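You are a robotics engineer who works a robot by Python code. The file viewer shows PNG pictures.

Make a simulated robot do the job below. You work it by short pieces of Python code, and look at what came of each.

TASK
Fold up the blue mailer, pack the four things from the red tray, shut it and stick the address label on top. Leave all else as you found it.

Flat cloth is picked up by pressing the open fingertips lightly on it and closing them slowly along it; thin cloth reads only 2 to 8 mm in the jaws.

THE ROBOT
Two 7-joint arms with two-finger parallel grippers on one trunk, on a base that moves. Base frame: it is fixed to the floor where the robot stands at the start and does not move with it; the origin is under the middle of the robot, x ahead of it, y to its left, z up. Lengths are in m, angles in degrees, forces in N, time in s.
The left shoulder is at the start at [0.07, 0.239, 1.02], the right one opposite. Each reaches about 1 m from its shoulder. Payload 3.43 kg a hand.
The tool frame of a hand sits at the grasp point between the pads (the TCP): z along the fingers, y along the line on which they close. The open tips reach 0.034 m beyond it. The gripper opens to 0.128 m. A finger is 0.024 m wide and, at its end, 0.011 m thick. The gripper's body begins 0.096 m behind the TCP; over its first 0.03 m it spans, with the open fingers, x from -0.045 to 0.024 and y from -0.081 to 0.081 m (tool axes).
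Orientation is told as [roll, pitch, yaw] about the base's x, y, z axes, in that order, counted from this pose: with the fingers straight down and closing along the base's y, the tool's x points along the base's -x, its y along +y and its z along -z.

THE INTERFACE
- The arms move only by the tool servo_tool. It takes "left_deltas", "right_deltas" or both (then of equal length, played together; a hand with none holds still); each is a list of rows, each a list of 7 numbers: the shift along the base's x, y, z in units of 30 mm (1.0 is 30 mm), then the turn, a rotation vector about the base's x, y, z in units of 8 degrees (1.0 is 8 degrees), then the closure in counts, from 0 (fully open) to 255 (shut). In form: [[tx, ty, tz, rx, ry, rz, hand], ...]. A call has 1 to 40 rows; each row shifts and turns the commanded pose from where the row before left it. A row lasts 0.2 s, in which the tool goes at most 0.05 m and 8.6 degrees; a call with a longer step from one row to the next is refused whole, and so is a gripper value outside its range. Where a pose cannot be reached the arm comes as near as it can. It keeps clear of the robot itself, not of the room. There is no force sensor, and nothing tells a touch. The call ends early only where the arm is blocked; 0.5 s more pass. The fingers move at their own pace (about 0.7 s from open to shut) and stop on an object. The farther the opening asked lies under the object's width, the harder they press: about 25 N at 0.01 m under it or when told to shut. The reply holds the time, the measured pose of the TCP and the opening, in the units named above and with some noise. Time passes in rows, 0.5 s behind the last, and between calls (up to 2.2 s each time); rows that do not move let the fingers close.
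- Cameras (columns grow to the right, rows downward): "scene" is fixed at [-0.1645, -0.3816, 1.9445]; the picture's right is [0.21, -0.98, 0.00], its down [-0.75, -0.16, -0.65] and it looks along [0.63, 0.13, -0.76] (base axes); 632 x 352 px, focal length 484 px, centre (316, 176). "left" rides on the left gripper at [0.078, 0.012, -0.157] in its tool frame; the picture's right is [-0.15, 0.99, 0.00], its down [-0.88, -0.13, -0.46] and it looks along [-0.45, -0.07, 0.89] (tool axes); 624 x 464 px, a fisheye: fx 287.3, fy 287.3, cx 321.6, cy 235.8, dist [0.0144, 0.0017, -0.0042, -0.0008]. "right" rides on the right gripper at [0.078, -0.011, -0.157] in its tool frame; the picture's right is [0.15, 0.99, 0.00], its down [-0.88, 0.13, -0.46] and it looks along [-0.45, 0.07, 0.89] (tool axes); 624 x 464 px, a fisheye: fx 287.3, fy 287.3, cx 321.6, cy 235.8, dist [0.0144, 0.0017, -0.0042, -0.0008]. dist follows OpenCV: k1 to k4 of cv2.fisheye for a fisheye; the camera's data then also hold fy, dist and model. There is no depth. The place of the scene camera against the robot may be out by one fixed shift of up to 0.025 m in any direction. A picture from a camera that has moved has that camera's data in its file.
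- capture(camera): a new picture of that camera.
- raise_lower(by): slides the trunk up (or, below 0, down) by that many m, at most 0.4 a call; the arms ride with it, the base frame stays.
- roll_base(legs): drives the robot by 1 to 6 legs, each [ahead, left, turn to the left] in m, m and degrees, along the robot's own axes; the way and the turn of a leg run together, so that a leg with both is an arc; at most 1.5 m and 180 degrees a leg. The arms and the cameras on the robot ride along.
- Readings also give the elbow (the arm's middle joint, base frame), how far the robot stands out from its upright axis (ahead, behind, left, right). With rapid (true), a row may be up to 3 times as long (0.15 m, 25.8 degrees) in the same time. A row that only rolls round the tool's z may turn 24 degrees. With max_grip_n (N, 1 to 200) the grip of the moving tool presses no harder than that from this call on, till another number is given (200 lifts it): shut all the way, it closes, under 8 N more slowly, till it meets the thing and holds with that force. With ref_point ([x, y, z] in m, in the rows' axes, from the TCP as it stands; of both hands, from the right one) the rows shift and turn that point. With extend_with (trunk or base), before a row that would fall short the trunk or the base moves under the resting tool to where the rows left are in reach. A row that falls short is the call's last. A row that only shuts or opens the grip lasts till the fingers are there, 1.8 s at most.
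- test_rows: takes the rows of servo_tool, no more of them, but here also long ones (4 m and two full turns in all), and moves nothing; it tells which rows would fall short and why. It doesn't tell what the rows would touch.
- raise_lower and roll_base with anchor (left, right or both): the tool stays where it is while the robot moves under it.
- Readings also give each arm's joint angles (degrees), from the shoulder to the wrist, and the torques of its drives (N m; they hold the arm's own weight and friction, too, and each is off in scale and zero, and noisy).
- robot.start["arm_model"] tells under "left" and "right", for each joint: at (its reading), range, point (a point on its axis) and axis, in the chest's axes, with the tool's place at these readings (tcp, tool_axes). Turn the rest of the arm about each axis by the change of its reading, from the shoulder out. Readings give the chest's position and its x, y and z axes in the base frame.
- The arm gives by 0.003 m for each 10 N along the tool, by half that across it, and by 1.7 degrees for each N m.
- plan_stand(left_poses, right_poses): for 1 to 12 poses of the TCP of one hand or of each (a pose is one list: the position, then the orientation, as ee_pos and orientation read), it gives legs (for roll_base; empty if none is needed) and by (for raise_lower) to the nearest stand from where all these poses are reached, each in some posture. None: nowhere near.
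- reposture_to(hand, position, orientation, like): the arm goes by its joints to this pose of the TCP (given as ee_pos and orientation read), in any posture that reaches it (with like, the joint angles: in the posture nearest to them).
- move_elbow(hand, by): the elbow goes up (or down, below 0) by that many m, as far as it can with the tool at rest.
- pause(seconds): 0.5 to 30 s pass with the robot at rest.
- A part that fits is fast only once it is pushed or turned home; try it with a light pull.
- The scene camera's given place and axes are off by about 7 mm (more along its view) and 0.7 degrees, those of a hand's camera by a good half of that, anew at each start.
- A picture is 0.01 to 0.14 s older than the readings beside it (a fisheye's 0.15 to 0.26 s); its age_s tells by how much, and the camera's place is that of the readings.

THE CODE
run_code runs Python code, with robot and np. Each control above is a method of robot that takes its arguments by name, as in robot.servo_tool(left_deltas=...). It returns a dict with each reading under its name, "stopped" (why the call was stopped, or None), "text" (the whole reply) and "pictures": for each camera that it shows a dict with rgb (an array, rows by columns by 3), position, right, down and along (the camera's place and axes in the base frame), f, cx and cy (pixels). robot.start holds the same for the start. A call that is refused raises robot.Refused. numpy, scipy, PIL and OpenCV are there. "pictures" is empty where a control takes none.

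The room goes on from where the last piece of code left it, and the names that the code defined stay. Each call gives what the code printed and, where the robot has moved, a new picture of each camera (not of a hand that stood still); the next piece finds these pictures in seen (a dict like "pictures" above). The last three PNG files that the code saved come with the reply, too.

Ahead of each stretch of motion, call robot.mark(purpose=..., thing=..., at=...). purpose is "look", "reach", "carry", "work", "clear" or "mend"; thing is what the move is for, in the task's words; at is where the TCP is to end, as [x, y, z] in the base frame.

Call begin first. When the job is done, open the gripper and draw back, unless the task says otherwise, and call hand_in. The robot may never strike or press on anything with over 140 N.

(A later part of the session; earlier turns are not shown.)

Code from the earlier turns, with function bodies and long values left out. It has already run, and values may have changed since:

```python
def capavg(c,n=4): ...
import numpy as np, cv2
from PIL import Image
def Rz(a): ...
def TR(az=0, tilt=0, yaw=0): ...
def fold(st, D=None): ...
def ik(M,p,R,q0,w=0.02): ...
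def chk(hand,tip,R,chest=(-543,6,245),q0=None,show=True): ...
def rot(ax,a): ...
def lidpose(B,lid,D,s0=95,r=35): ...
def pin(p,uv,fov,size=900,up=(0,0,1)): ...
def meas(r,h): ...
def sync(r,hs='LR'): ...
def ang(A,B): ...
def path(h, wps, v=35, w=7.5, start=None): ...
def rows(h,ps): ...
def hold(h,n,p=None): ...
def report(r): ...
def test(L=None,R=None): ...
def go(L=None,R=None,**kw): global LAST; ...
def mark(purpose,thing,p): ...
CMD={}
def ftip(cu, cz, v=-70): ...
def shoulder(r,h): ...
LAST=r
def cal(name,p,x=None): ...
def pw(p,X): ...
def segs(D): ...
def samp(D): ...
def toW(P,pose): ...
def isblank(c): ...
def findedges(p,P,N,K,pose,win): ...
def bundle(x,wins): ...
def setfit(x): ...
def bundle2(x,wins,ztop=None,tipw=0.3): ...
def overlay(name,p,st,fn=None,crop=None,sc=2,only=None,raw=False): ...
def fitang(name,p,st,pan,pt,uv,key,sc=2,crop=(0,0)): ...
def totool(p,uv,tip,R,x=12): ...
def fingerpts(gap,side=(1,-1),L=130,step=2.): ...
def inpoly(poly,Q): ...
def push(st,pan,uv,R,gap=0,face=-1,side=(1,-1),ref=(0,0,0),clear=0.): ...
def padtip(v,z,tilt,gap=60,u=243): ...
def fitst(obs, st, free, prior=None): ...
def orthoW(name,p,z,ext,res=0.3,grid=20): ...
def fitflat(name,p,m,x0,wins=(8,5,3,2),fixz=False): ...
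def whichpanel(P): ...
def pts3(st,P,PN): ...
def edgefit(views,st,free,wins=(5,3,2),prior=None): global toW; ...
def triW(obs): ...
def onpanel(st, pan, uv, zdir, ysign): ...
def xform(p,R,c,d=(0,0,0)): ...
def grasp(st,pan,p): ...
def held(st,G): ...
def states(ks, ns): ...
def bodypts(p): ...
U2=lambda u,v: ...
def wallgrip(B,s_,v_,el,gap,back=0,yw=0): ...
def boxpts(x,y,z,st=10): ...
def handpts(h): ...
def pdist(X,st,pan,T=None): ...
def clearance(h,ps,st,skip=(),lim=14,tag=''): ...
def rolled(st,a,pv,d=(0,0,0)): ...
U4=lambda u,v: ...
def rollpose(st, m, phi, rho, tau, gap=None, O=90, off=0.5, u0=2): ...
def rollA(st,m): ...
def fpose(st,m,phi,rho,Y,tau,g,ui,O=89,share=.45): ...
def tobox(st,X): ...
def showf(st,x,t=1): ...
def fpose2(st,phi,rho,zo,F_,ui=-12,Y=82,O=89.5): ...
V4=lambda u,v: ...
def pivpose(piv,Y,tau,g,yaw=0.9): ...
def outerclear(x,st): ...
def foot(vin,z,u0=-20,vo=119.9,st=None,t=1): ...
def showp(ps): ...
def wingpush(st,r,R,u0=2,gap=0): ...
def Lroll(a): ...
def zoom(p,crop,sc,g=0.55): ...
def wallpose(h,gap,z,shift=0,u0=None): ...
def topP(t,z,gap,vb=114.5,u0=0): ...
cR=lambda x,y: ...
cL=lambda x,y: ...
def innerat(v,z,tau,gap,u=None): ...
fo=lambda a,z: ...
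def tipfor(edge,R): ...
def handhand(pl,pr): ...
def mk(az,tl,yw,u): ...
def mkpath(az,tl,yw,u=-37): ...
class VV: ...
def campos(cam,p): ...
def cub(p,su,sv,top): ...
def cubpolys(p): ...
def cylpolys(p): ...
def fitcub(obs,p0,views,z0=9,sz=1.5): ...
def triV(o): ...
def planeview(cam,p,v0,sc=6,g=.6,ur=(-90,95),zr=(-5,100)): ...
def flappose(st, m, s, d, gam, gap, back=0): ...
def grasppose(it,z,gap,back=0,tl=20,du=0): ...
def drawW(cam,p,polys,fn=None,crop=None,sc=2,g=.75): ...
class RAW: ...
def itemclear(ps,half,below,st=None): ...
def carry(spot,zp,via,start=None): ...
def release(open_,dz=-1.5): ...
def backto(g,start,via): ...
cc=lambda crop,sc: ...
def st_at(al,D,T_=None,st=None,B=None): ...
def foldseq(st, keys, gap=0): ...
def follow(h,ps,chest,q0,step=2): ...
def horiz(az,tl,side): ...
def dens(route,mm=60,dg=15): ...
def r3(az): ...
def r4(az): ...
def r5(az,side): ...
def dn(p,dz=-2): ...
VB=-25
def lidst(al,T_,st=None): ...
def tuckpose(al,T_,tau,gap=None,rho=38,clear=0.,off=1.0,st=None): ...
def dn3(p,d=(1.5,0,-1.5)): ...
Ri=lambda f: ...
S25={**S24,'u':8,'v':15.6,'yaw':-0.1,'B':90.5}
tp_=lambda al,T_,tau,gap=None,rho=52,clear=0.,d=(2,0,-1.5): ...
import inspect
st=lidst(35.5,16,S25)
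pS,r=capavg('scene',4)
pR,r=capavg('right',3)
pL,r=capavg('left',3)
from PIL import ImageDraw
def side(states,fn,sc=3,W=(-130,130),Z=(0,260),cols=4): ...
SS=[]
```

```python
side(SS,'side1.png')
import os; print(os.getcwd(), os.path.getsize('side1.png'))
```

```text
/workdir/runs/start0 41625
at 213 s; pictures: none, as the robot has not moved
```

View /workdir/runs/start0/side1.png

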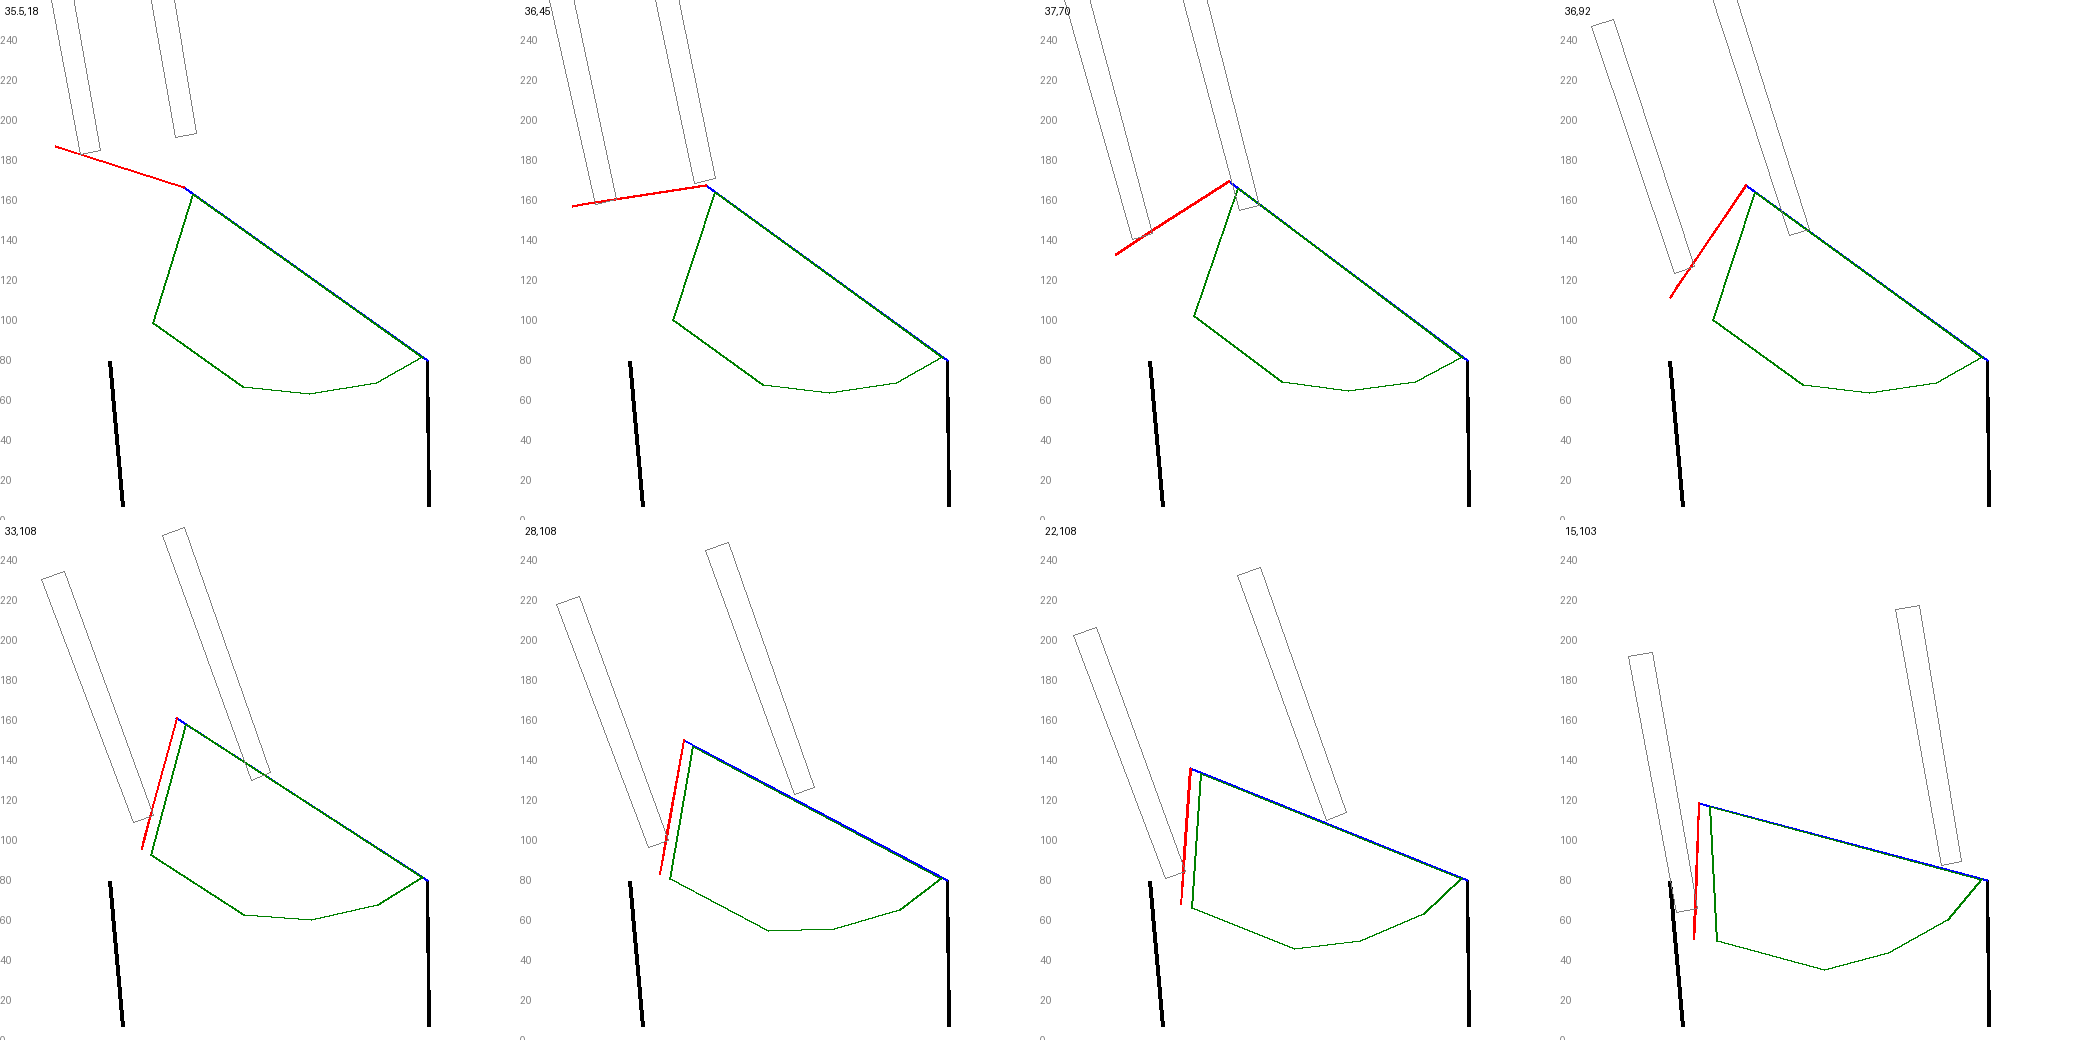

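```python
SS=[];PP=[]
for al,T,tau,g in [(35.5,24,11,52),(36,42,12,66),(37,62,14,66),(37,78,16,66),(36,92,18,66),(33,108,20,66),(28,108,20,66),(23,108,20,72)]:
    p=tp_(al,T,tau,g); PP.append(p); print(al,T,tau,np.round(p[0],1),round(p[2],1),handhand(CMD['L'],p)); SS.append((f'{al},{T}',lidst(al,T,S25),p))
side(SS,'side2.png')
Rr=path('R',[(p[0],p[1],p[2],2) for p in PP])
print(test(None,Rr))
```

```text
Traceback (most recent call last):
  File "code160", line 4, in <module>
    p=tp_(al,T,tau,g); PP.append(p); print(al,T,tau,np.round(p[0],1),round(p[2],1),handhand(CMD['L'],p)); SS.append((f'{al},{T}',lidst(al,T,S25),p))
                                                                                   ~~~~~~~~^^^^^^^^^^^^
  File "code101", line 14, in handhand
    A=np.vstack([a[0]+HP['L']@a[1].T,a[0]+fingerpts(a[2],step=6)@a[1].T]);B_=np.vstack([b[0]+HP['R']@b[1].T,b[0]+fingerpts(b[2],step=6)@b[1].T])
                      ~~~~~~~^~~~~~~
ValueError: matmul: Input operand 1 does not have enough dimensions (has 0, gufunc core with signature (n?,k),(k,m?)->(n?,m?) requires 1)
at 213 s; pictures: none, as the robot has not moved
```

View /workdir/runs/start0/side2.png

```text
The path /workdir/runs/start0/side2.png does not exist. Please provide a valid path.
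```

```python
SS=[];PP=[]
for al,T,tau,g in [(35.5,24,11,52),(36,42,12,66),(37,62,14,66),(37,78,16,66),(36,92,18,66),(33,108,20,66),(28,108,20,66),(23,108,20,72)]:
    p=tp_(al,T,tau,g); PP.append(p); print(al,T,tau,np.round(p[0],1),round(p[2],1),handhand([CMD['L']],[p])); SS.append((f'{al},{T}',lidst(al,T,S25),p))
side(SS,'side2.png')
Rr=path('R',[(p[0],p[1],p[2],2) for p in PP])
print(test(None,Rr))
```

```text
35.5 24 11 [-55.9  -9.3 184.2] 52 [76]
36 42 12 [-49.9  -9.3 169.9] 66 [64]
37 62 14 [-44.7  -9.3 157. ] 66 [62]
37 78 16 [-38.4  -9.3 146.7] 66 [58]
36 92 18 [-31.5  -9.3 136.8] 66 [53]
33 108 20 [-22.3  -9.3 123.5] 66 [47]
28 108 20 [-24.8  -9.3 110.9] 66 [49]
23 108 20 [-23.3  -9.3  99.1] 72 [47]
16 rows: every row is in reach
None
at 213 s; pictures: scene
```

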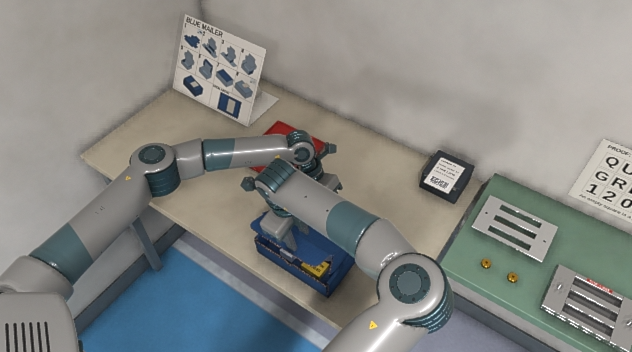

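View /workdir/runs/start0/side2.png

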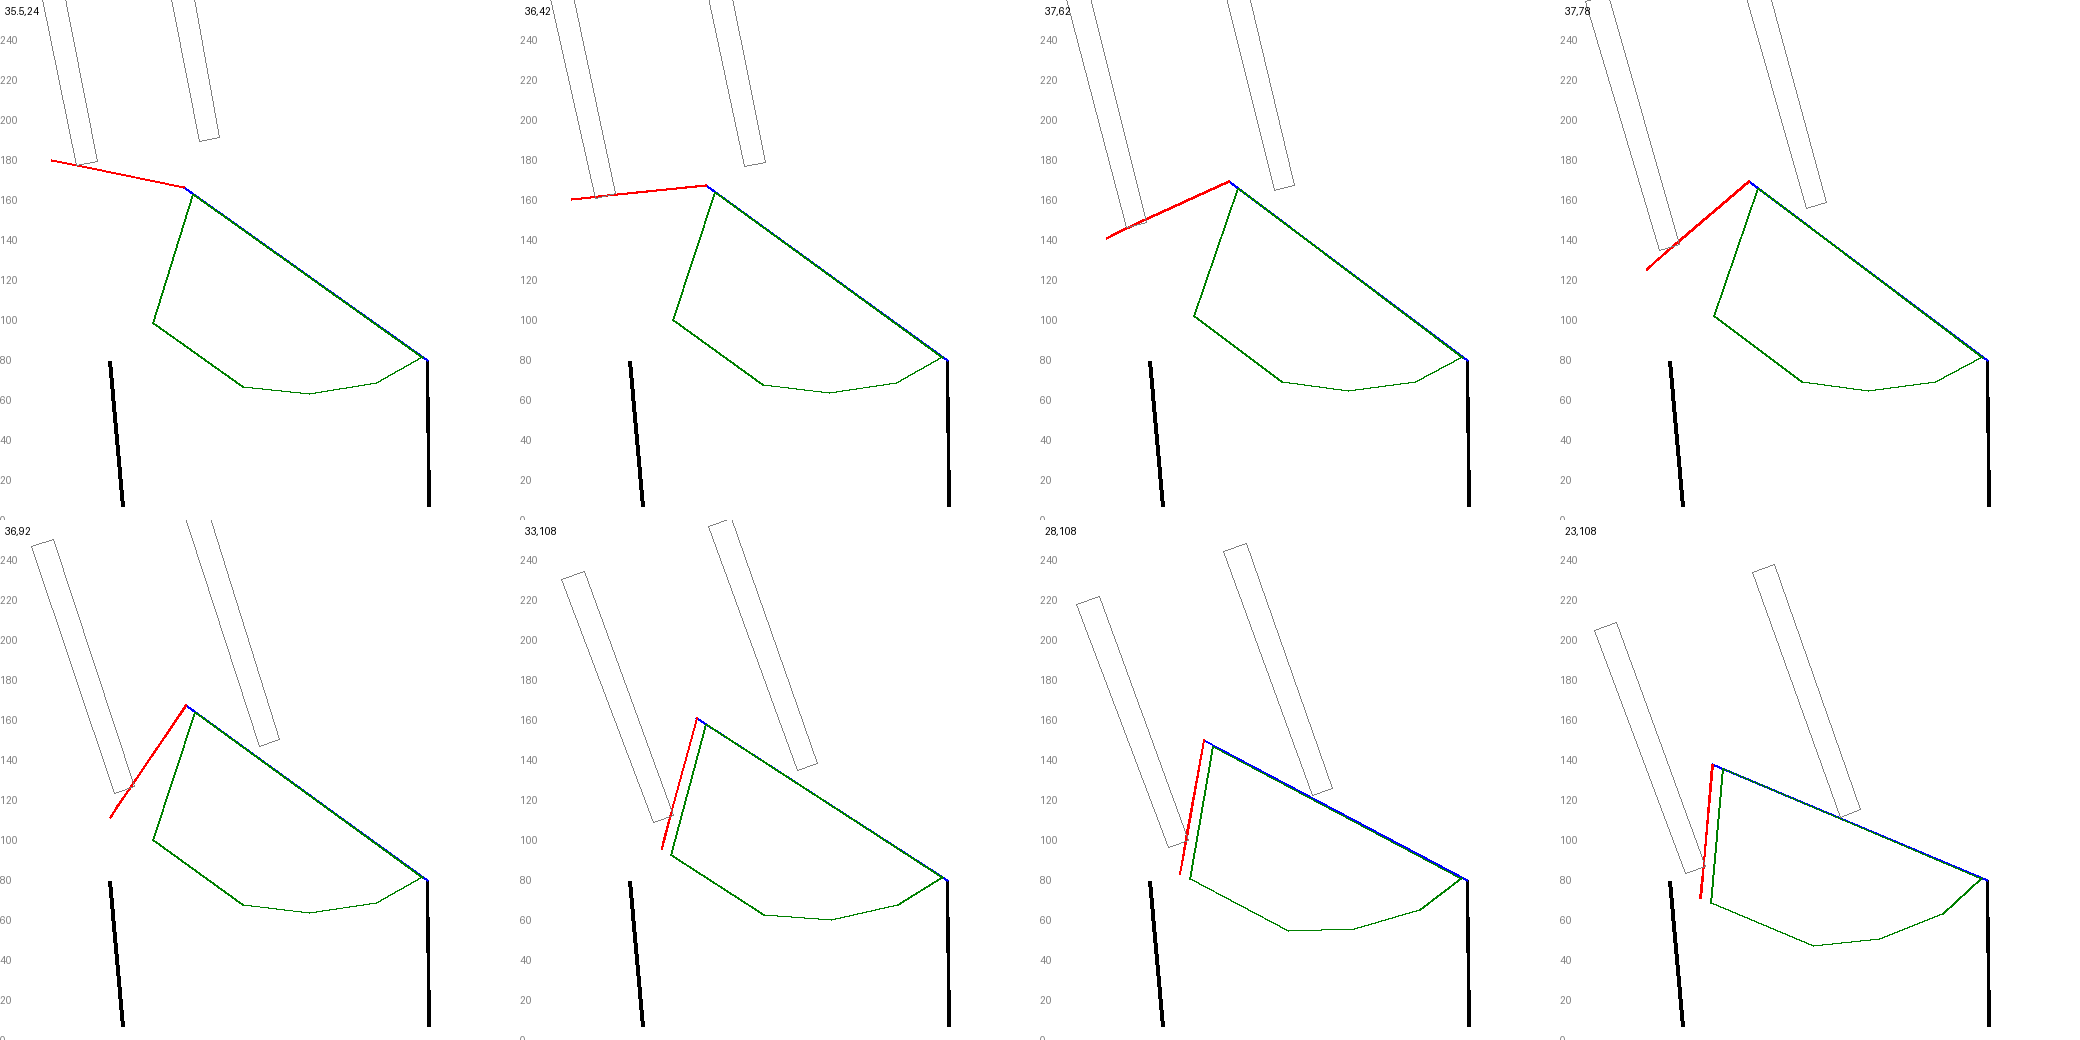

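```python
mark('work','tuck flap of the blue mailer',PP[2])
Rr=path('R',[(PP[0][0],PP[0][1],PP[0][2],2),(PP[1][0],PP[1][1],PP[1][2],3),(PP[2][0],PP[2][1],PP[2][2],3)])
r=go(None,Rr,max_grip_n=30)
print(meas(LAST,'R')); print(meas(LAST,'L'))
st=lidst(37,62,S25)
pS,r=capavg('scene',4); pR,r=capavg('right',3); pL,r=capavg('left',3)
overlay('scene',pS,st,'a1.png',crop=(230,180,390,310),sc=7,only=['lid','T','F','Dr'])
overlay('right',pR,st,'b1.png',crop=(200,0,500,320),sc=3,only=['lid','T','F','B'])
overlay('left',pL,st,'c1.png',crop=(100,150,520,400),sc=3,only=['lid','B','base','Or'])
```

```text
t 215.5 stopped None
L tip [ 97.3 -13.8  59.9] err [-3.7 -0.8  2.9] rot err [ 0.3 -0.   0.1] gap 0.3 q [ 87  13 -93  58 -73  68  41] tq [32.95, -2.0, 9.57, -1.09, 0.19, -0.22, -0.02]
R tip [-48.1  -9.8 158.9] err [-3.4 -0.5  1.9] rot err [ 0.   0.1 -0.3] gap 66.4 q [ 110   18 -106  105  -88   75   -3] tq [31.3, 0.25, 8.15, -4.0, -0.24, -0.42, 0.02]
(array([-48.067 ,  -9.7945, 158.8956]), array([[ 0.007 ,  0.9707,  0.2402],
       [ 1.    , -0.0068, -0.0017],
       [ 0.    ,  0.2402, -0.9707]]), 66.4)
(array([ 97.2712, -13.799 ,  59.9107]), array([[ 1.    , -0.    , -0.    ],
       [-0.    , -0.9085, -0.4179],
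       [ 0.    ,  0.4179, -0.9085]]), 0.3)
at 215 s; pictures: scene, right, a1.png, b1.png, c1.png
```

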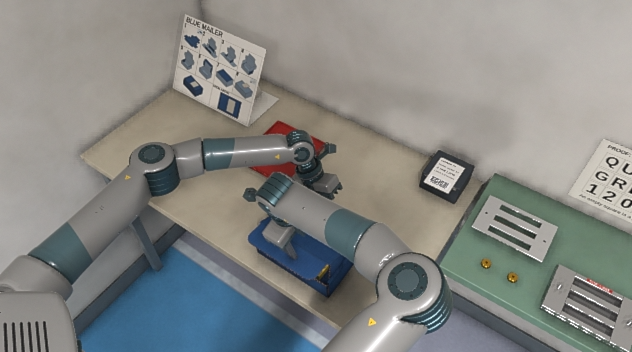

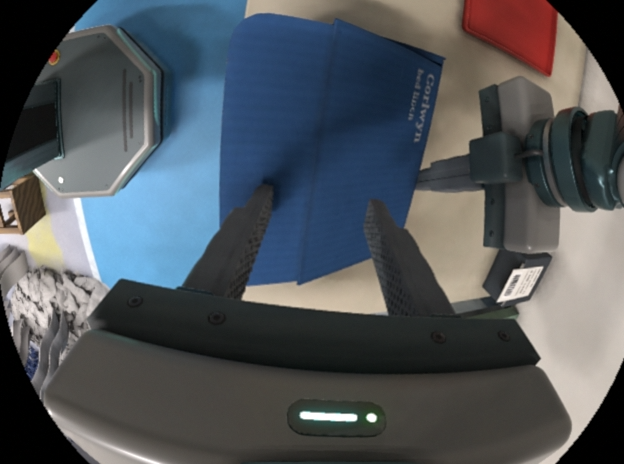

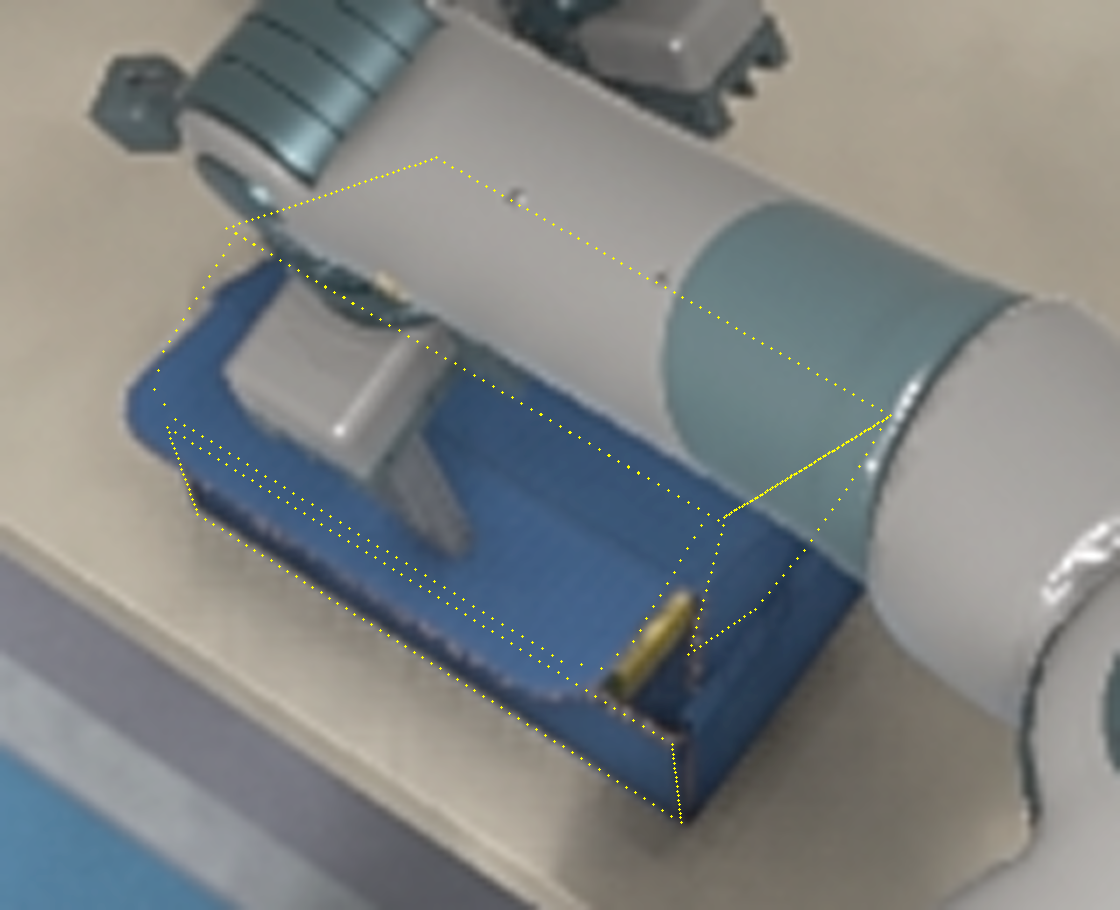

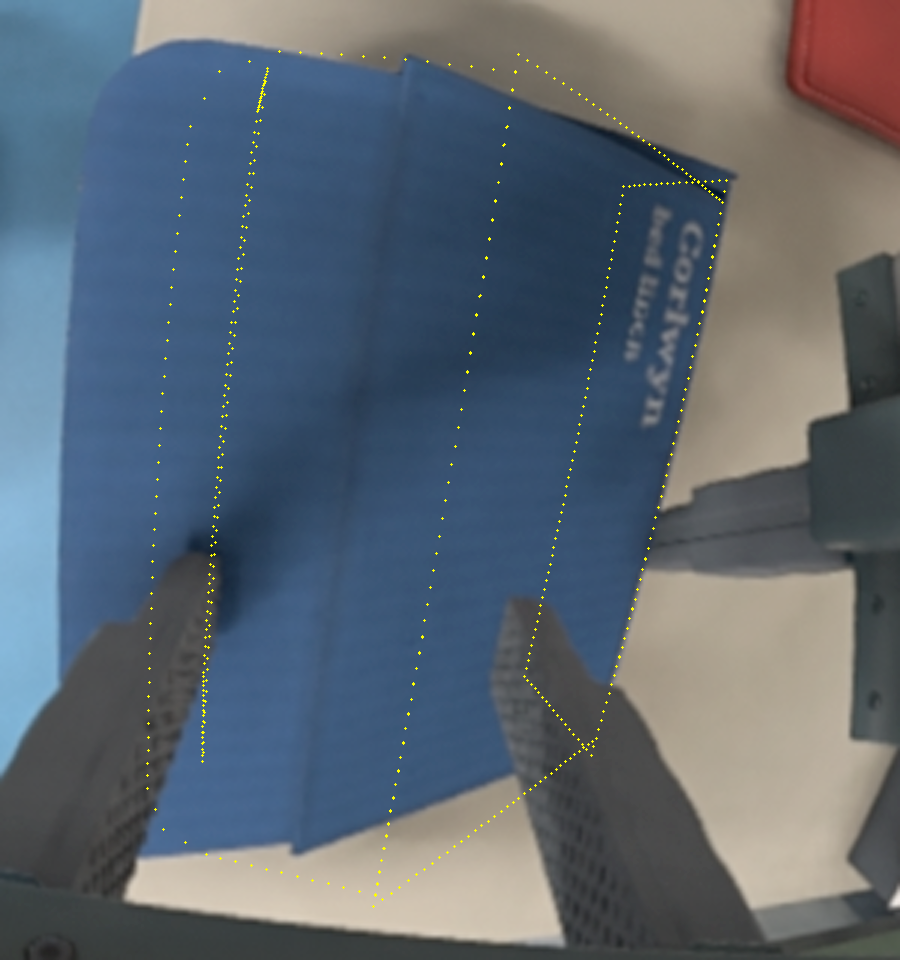

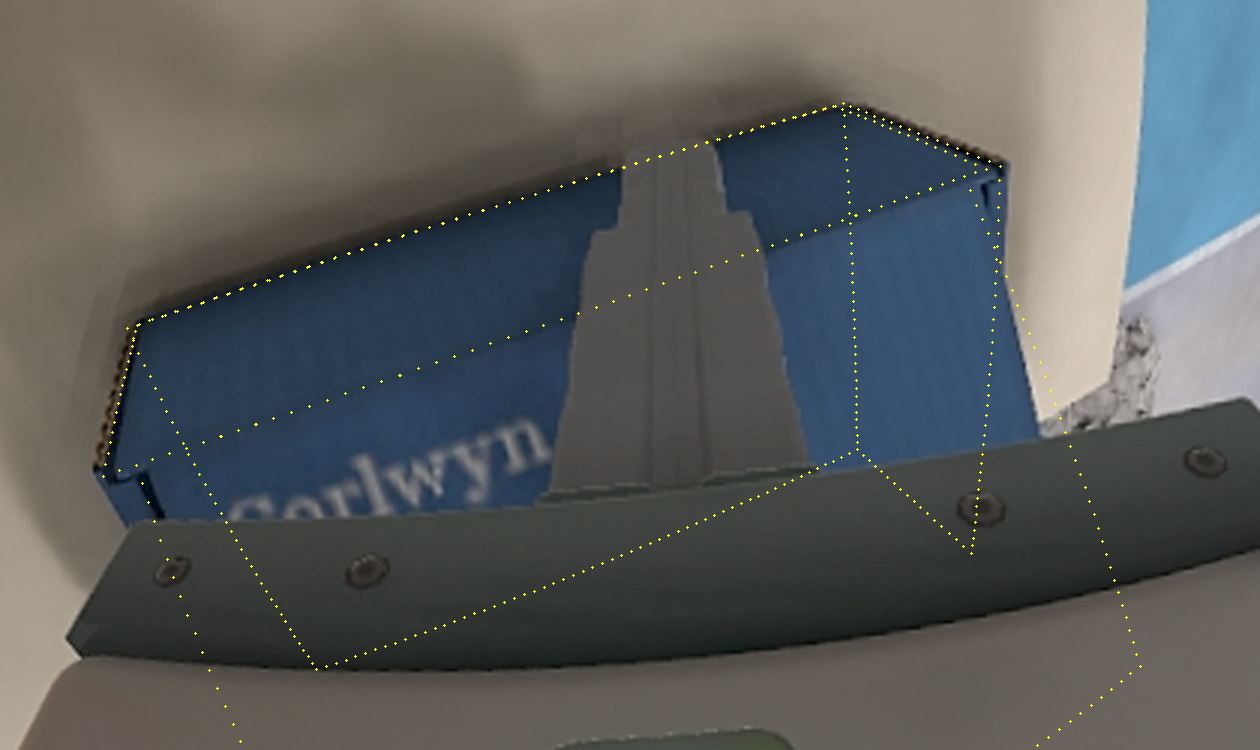

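```python
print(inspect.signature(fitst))
for al,T in [(27,27),(25,22)]:
    st=lidst(al,T,S25)
    A=overlay('scene',pS,st,None,crop=(230,180,390,310),sc=6,only=['lid','T','F','Dr'])
    B=overlay('right',pR,st,None,crop=(200,0,500,320),sc=3,only=['lid','T','F','B'])
    H=max(A.shape[0],B.shape[0]);pad=lambda x:np.vstack([x,np.zeros((H-x.shape[0],x.shape[1],3),np.uint8)])
    Image.fromarray(np.hstack([pad(A),pad(B)])).save(f'fit{al}.png')
```

```text
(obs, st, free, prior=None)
at 215 s; pictures: fit27.png, fit25.png
```

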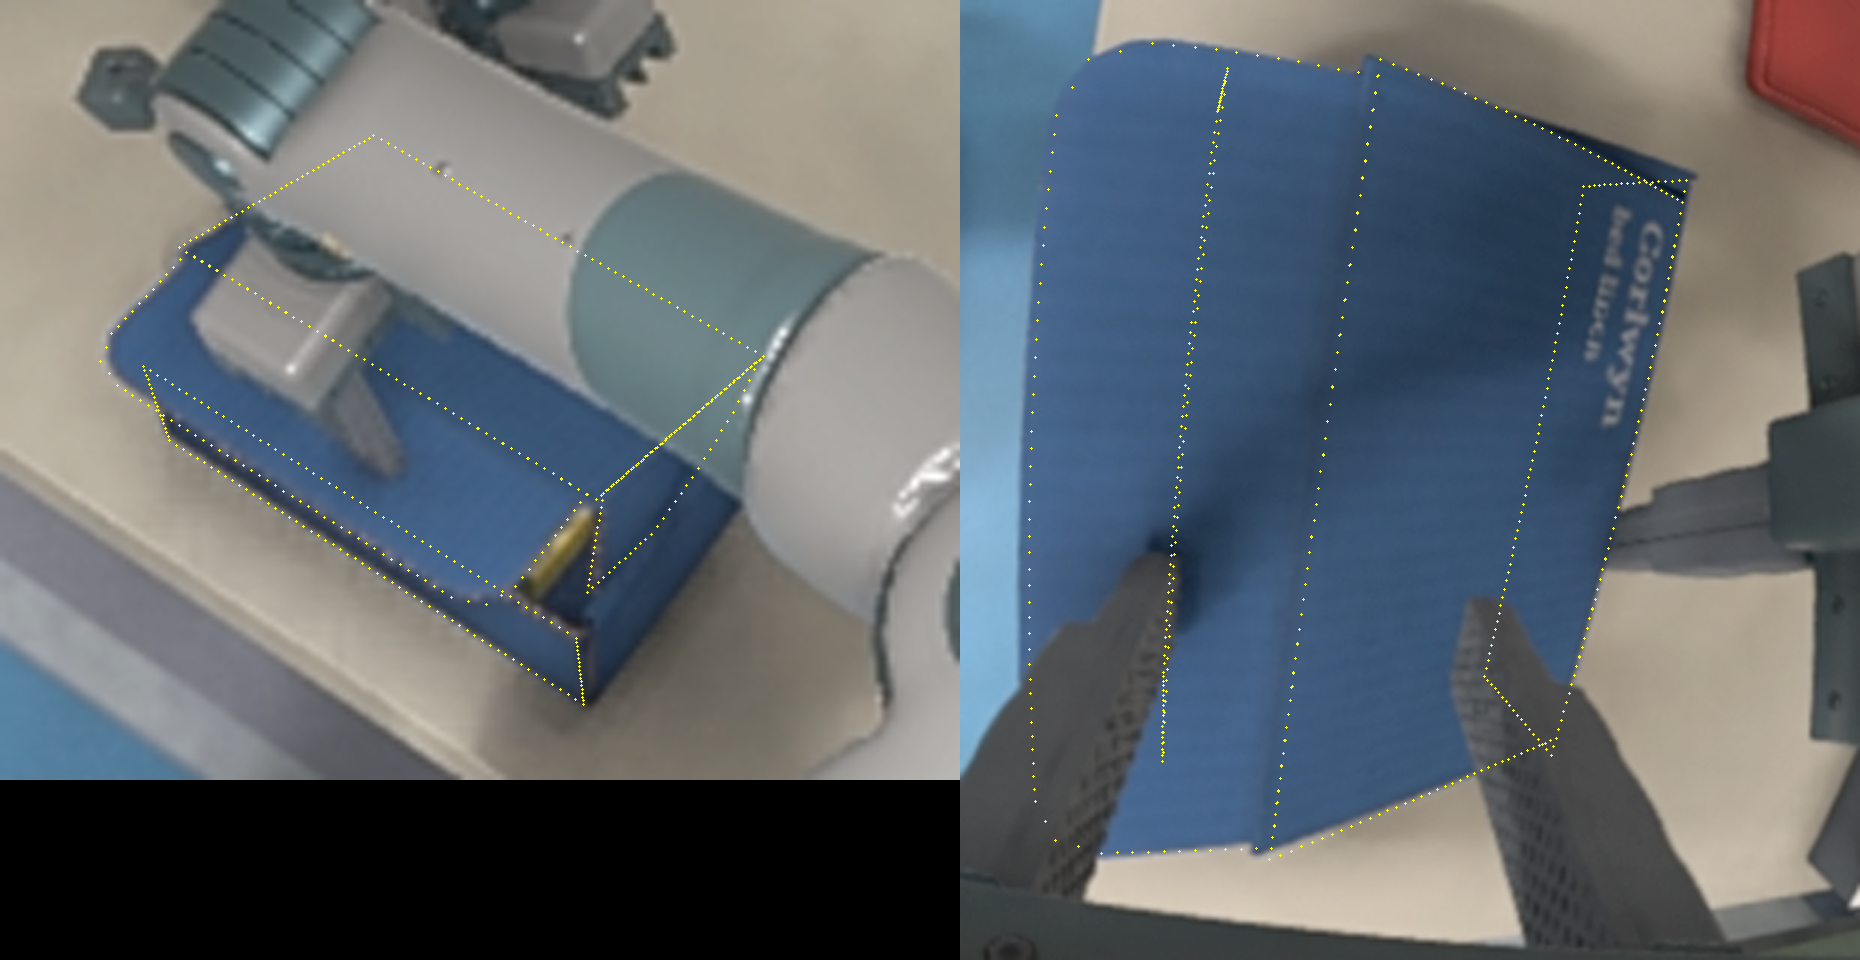

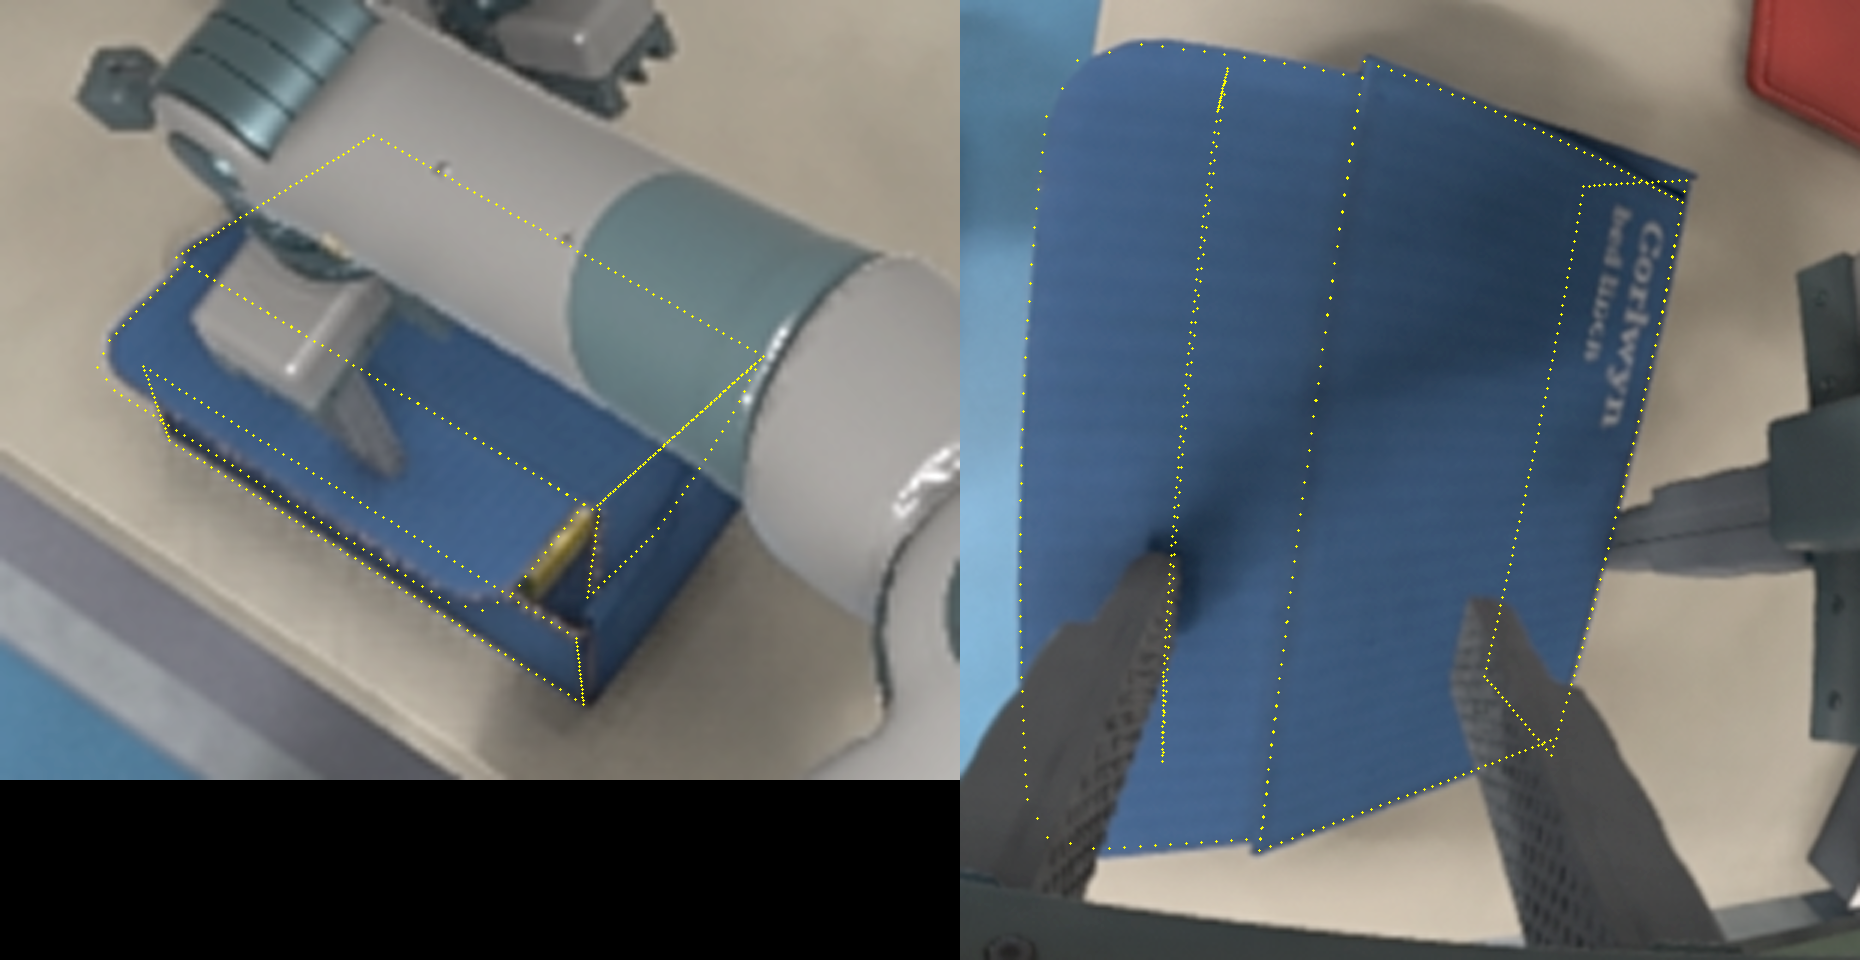

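```python
def fp(u,z,tau,g,v=-9.3):
    R=Rz(-0.1)@TR(0,tau,-90); return (np.array([u,v,z])+R@[0,g/2,0],R,g)
def edge(al,T,st=None):
    s=lidst(al,T,st or S25); V=fold(s)[0]['T']; Rp,tp=fold(s)[1]['T']; return (Rp@np.array([298.5+67.4,VB,0])+tp)
for a in [(35.5,17),(30,17),(26,17),(26,23),(35,42),(35,60),(34,78),(32,92),(31,105)]: print(a,edge(*a).round(1))
W1=[fp(-82,176,11,82),fp(-104,194,6,104),fp(-122,190,2,120),fp(-125,172,0,125)]
print([handhand([CMD['L']],[p]) for p in W1+[fp(-100,150,0,125),fp(-90,128,4,125),fp(-70,100,14,110),fp(-54,88,20,90)]])
Rr=path('R',[(p[0],p[1],p[2],2) for p in W1])
test(None,Rr)
```

```text
(35.5, 17) [-101.9   -9.2  187.7]
(30, 17) [-111.4   -9.2  169.4]
(26, 17) [-117.2   -9.2  155.6]
(26, 23) [-117.9   -9.2  148.6]
(35, 42) [-105.6   -9.2  157. ]
(35, 60) [-99.8  -9.2 136.8]
(34, 78) [-88.7  -9.2 116.3]
(32, 92) [-76.7  -9.3 100.3]
(31, 105) [-62.9  -9.3  91.7]
[[47], [46], [44], [41], [16], [10], [19], [34]]
8 rows: every row is in reach
at 215 s; pictures: scene
```

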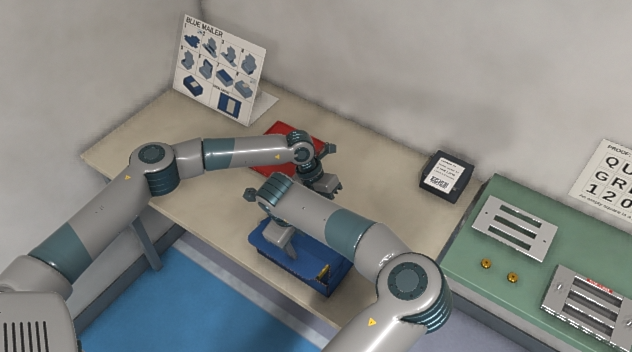

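```python
mark('mend','tuck flap of the blue mailer',W1[-1])
r=go(None,Rr)
pS,r=capavg('scene',4); pR,r=capavg('right',3)
def both(st,fn,only=['lid','T','F','Dr'],cs=(230,180,390,310),cr=(200,0,500,320),raw=False):
    A=overlay('scene',pS,st,None,crop=cs,sc=6,only=only,raw=raw)
    B=overlay('right',pR,st,None,crop=cr,sc=3,only=only,raw=raw)
    H=max(A.shape[0],B.shape[0]);pad=lambda x:np.vstack([x,np.zeros((H-x.shape[0],x.shape[1],3),np.uint8)])
    Image.fromarray(np.hstack([pad(A),pad(B)])).save(fn)
both(lidst(30,17,S25),'fitA.png',cr=(180,0,480,320))
```

```text
t 217.5 stopped None
L tip [ 97.3 -13.9  59.7] err [-3.7 -0.9  2.7] rot err [0.3 0.1 0.1] gap 0.3 q [ 87  13 -93  59 -73  69  41] tq [33.11, -1.46, 9.72, -1.13, -0.04, -0.47, 0.03]
R tip [-64.3 -10.1 172.8] err [-1.8 -0.7  0.8] rot err [-0.  -0.3 -0.2] gap 124.9 q [ 108   17 -102   95  -74   82  -14] tq [33.38, 2.05, 9.93, -3.82, 0.25, -0.31, 0.0]
at 217 s; pictures: scene, right, fitA.png
```

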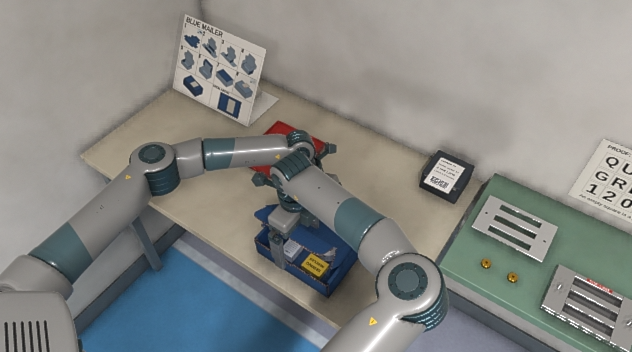

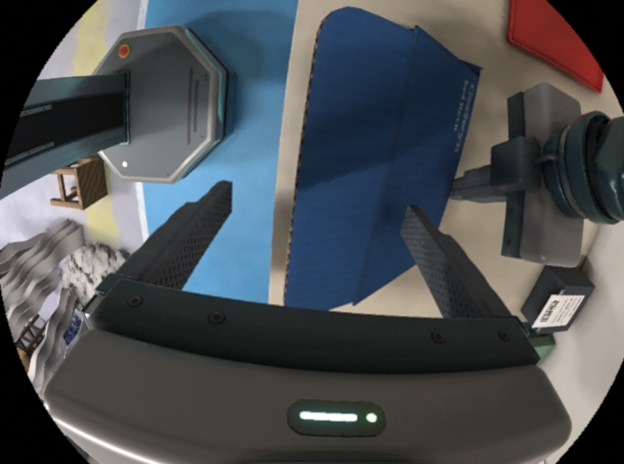

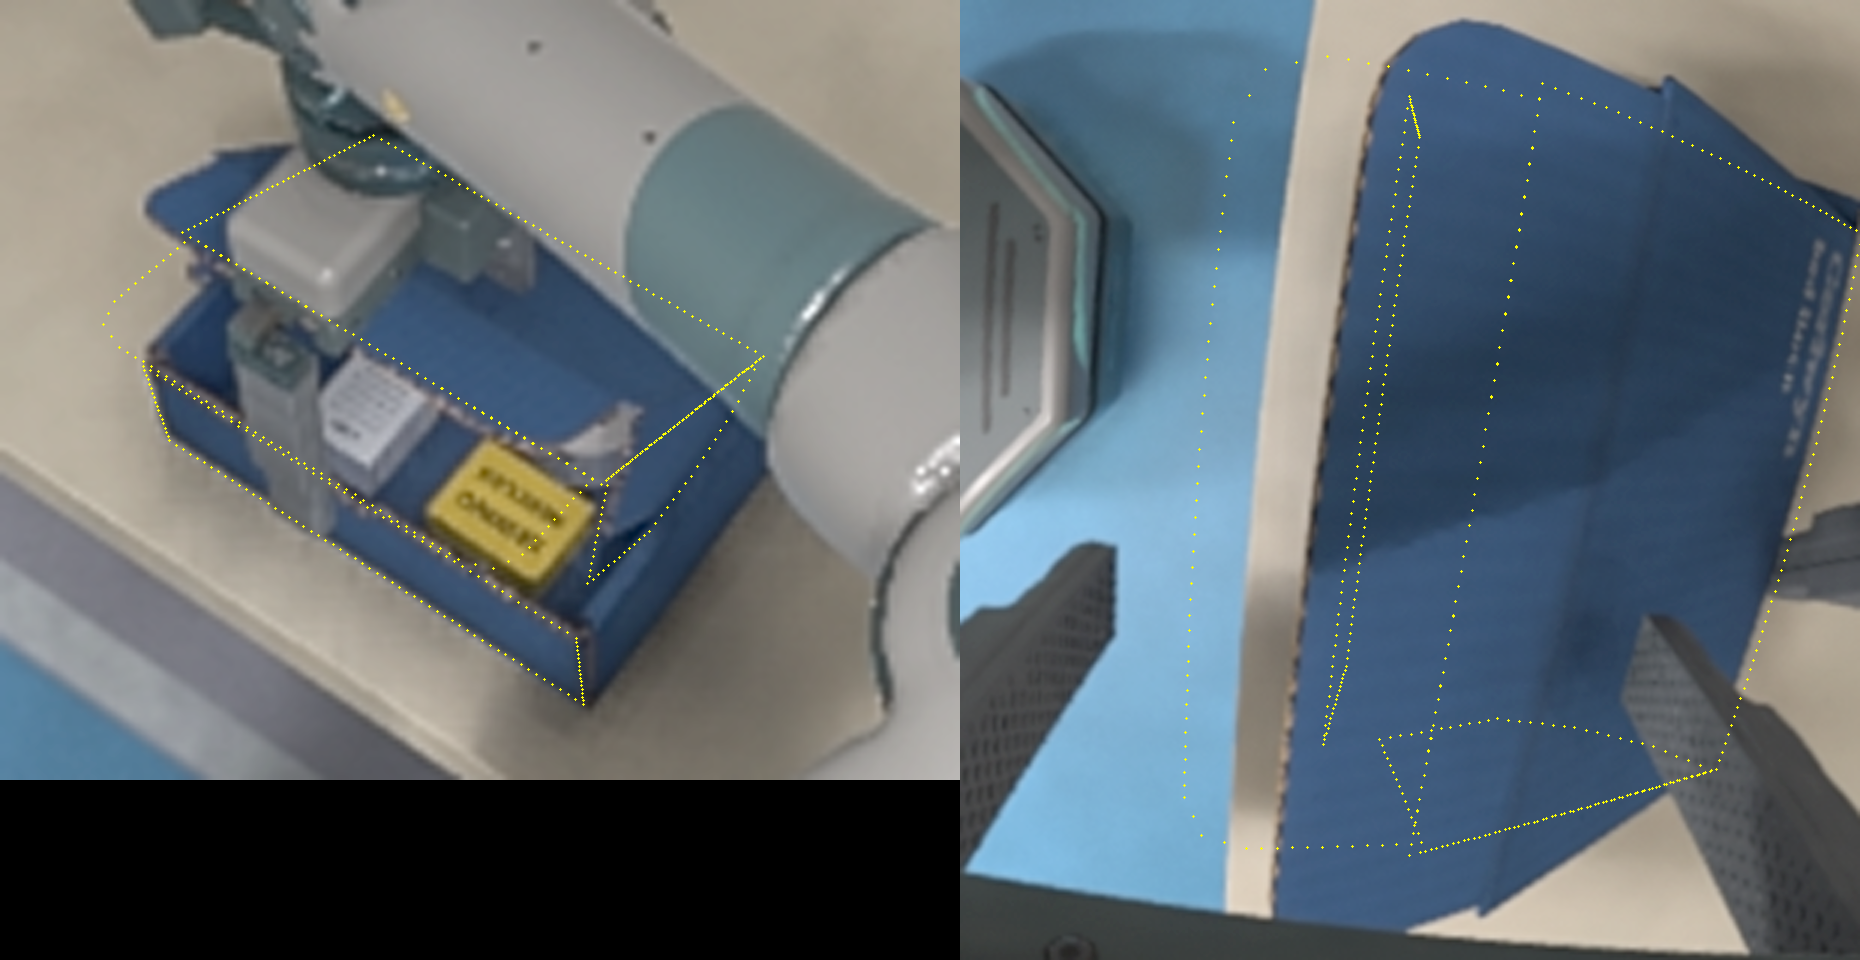

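```python
cB=lambda x,y:((x-960+.5)/3-.5+180,(y+.5)/3-.5)
cA=lambda x,y:((x+.5)/6-.5+230,(y+.5)/6-.5+180)
obs=[('right',pR,'lid',(298.5,106.8),cB(1668,76)),('right',pR,'lid',(298.5,-106.8),cB(1481,916)),
     ('scene',pS,'lid',(298.5,-106.8),cA(643,402)),('scene',pS,'lid',(298.5,106.8),cA(213,152))]
s=fitst(obs,lidst(45,17,S25),['lid'])
print(s)
pL,r=capavg('left',3)
for al,T in [(45,14)]:
    st=lidst(al,T,S25); both(st,'fitB.png',cr=(200,0,500,320))
overlay('left',pL,st,'c2.png',crop=(100,150,520,400),sc=3,raw=True)
overlay('scene',pS,st,'a2.png',crop=(240,190,370,305),sc=9,raw=True)
```

```text
{'lid': 46.0} [-0.4  0.5  1.7  2.3 -1.9  1.1 -0.9  1.3]
{'u': 8, 'v': 15.6, 'z': 6.9, 'yaw': -0.1, 'F': 84.9, 'Fr': 90, 'roll': 0, 'B': 90.5, 'pitch': 0, 'lid': 46.0, 'T': 17, 'Dr': 90, 'Br': 90, 'Fl': 90, 'Bl': 90, 'Ol': 90, 'Sl': 84, 'Il': 96, 'Or': 90, 'Sr': 82, 'Ir': 98, 'Dl': 90}
at 217 s; pictures: fitB.png, c2.png, a2.png
```

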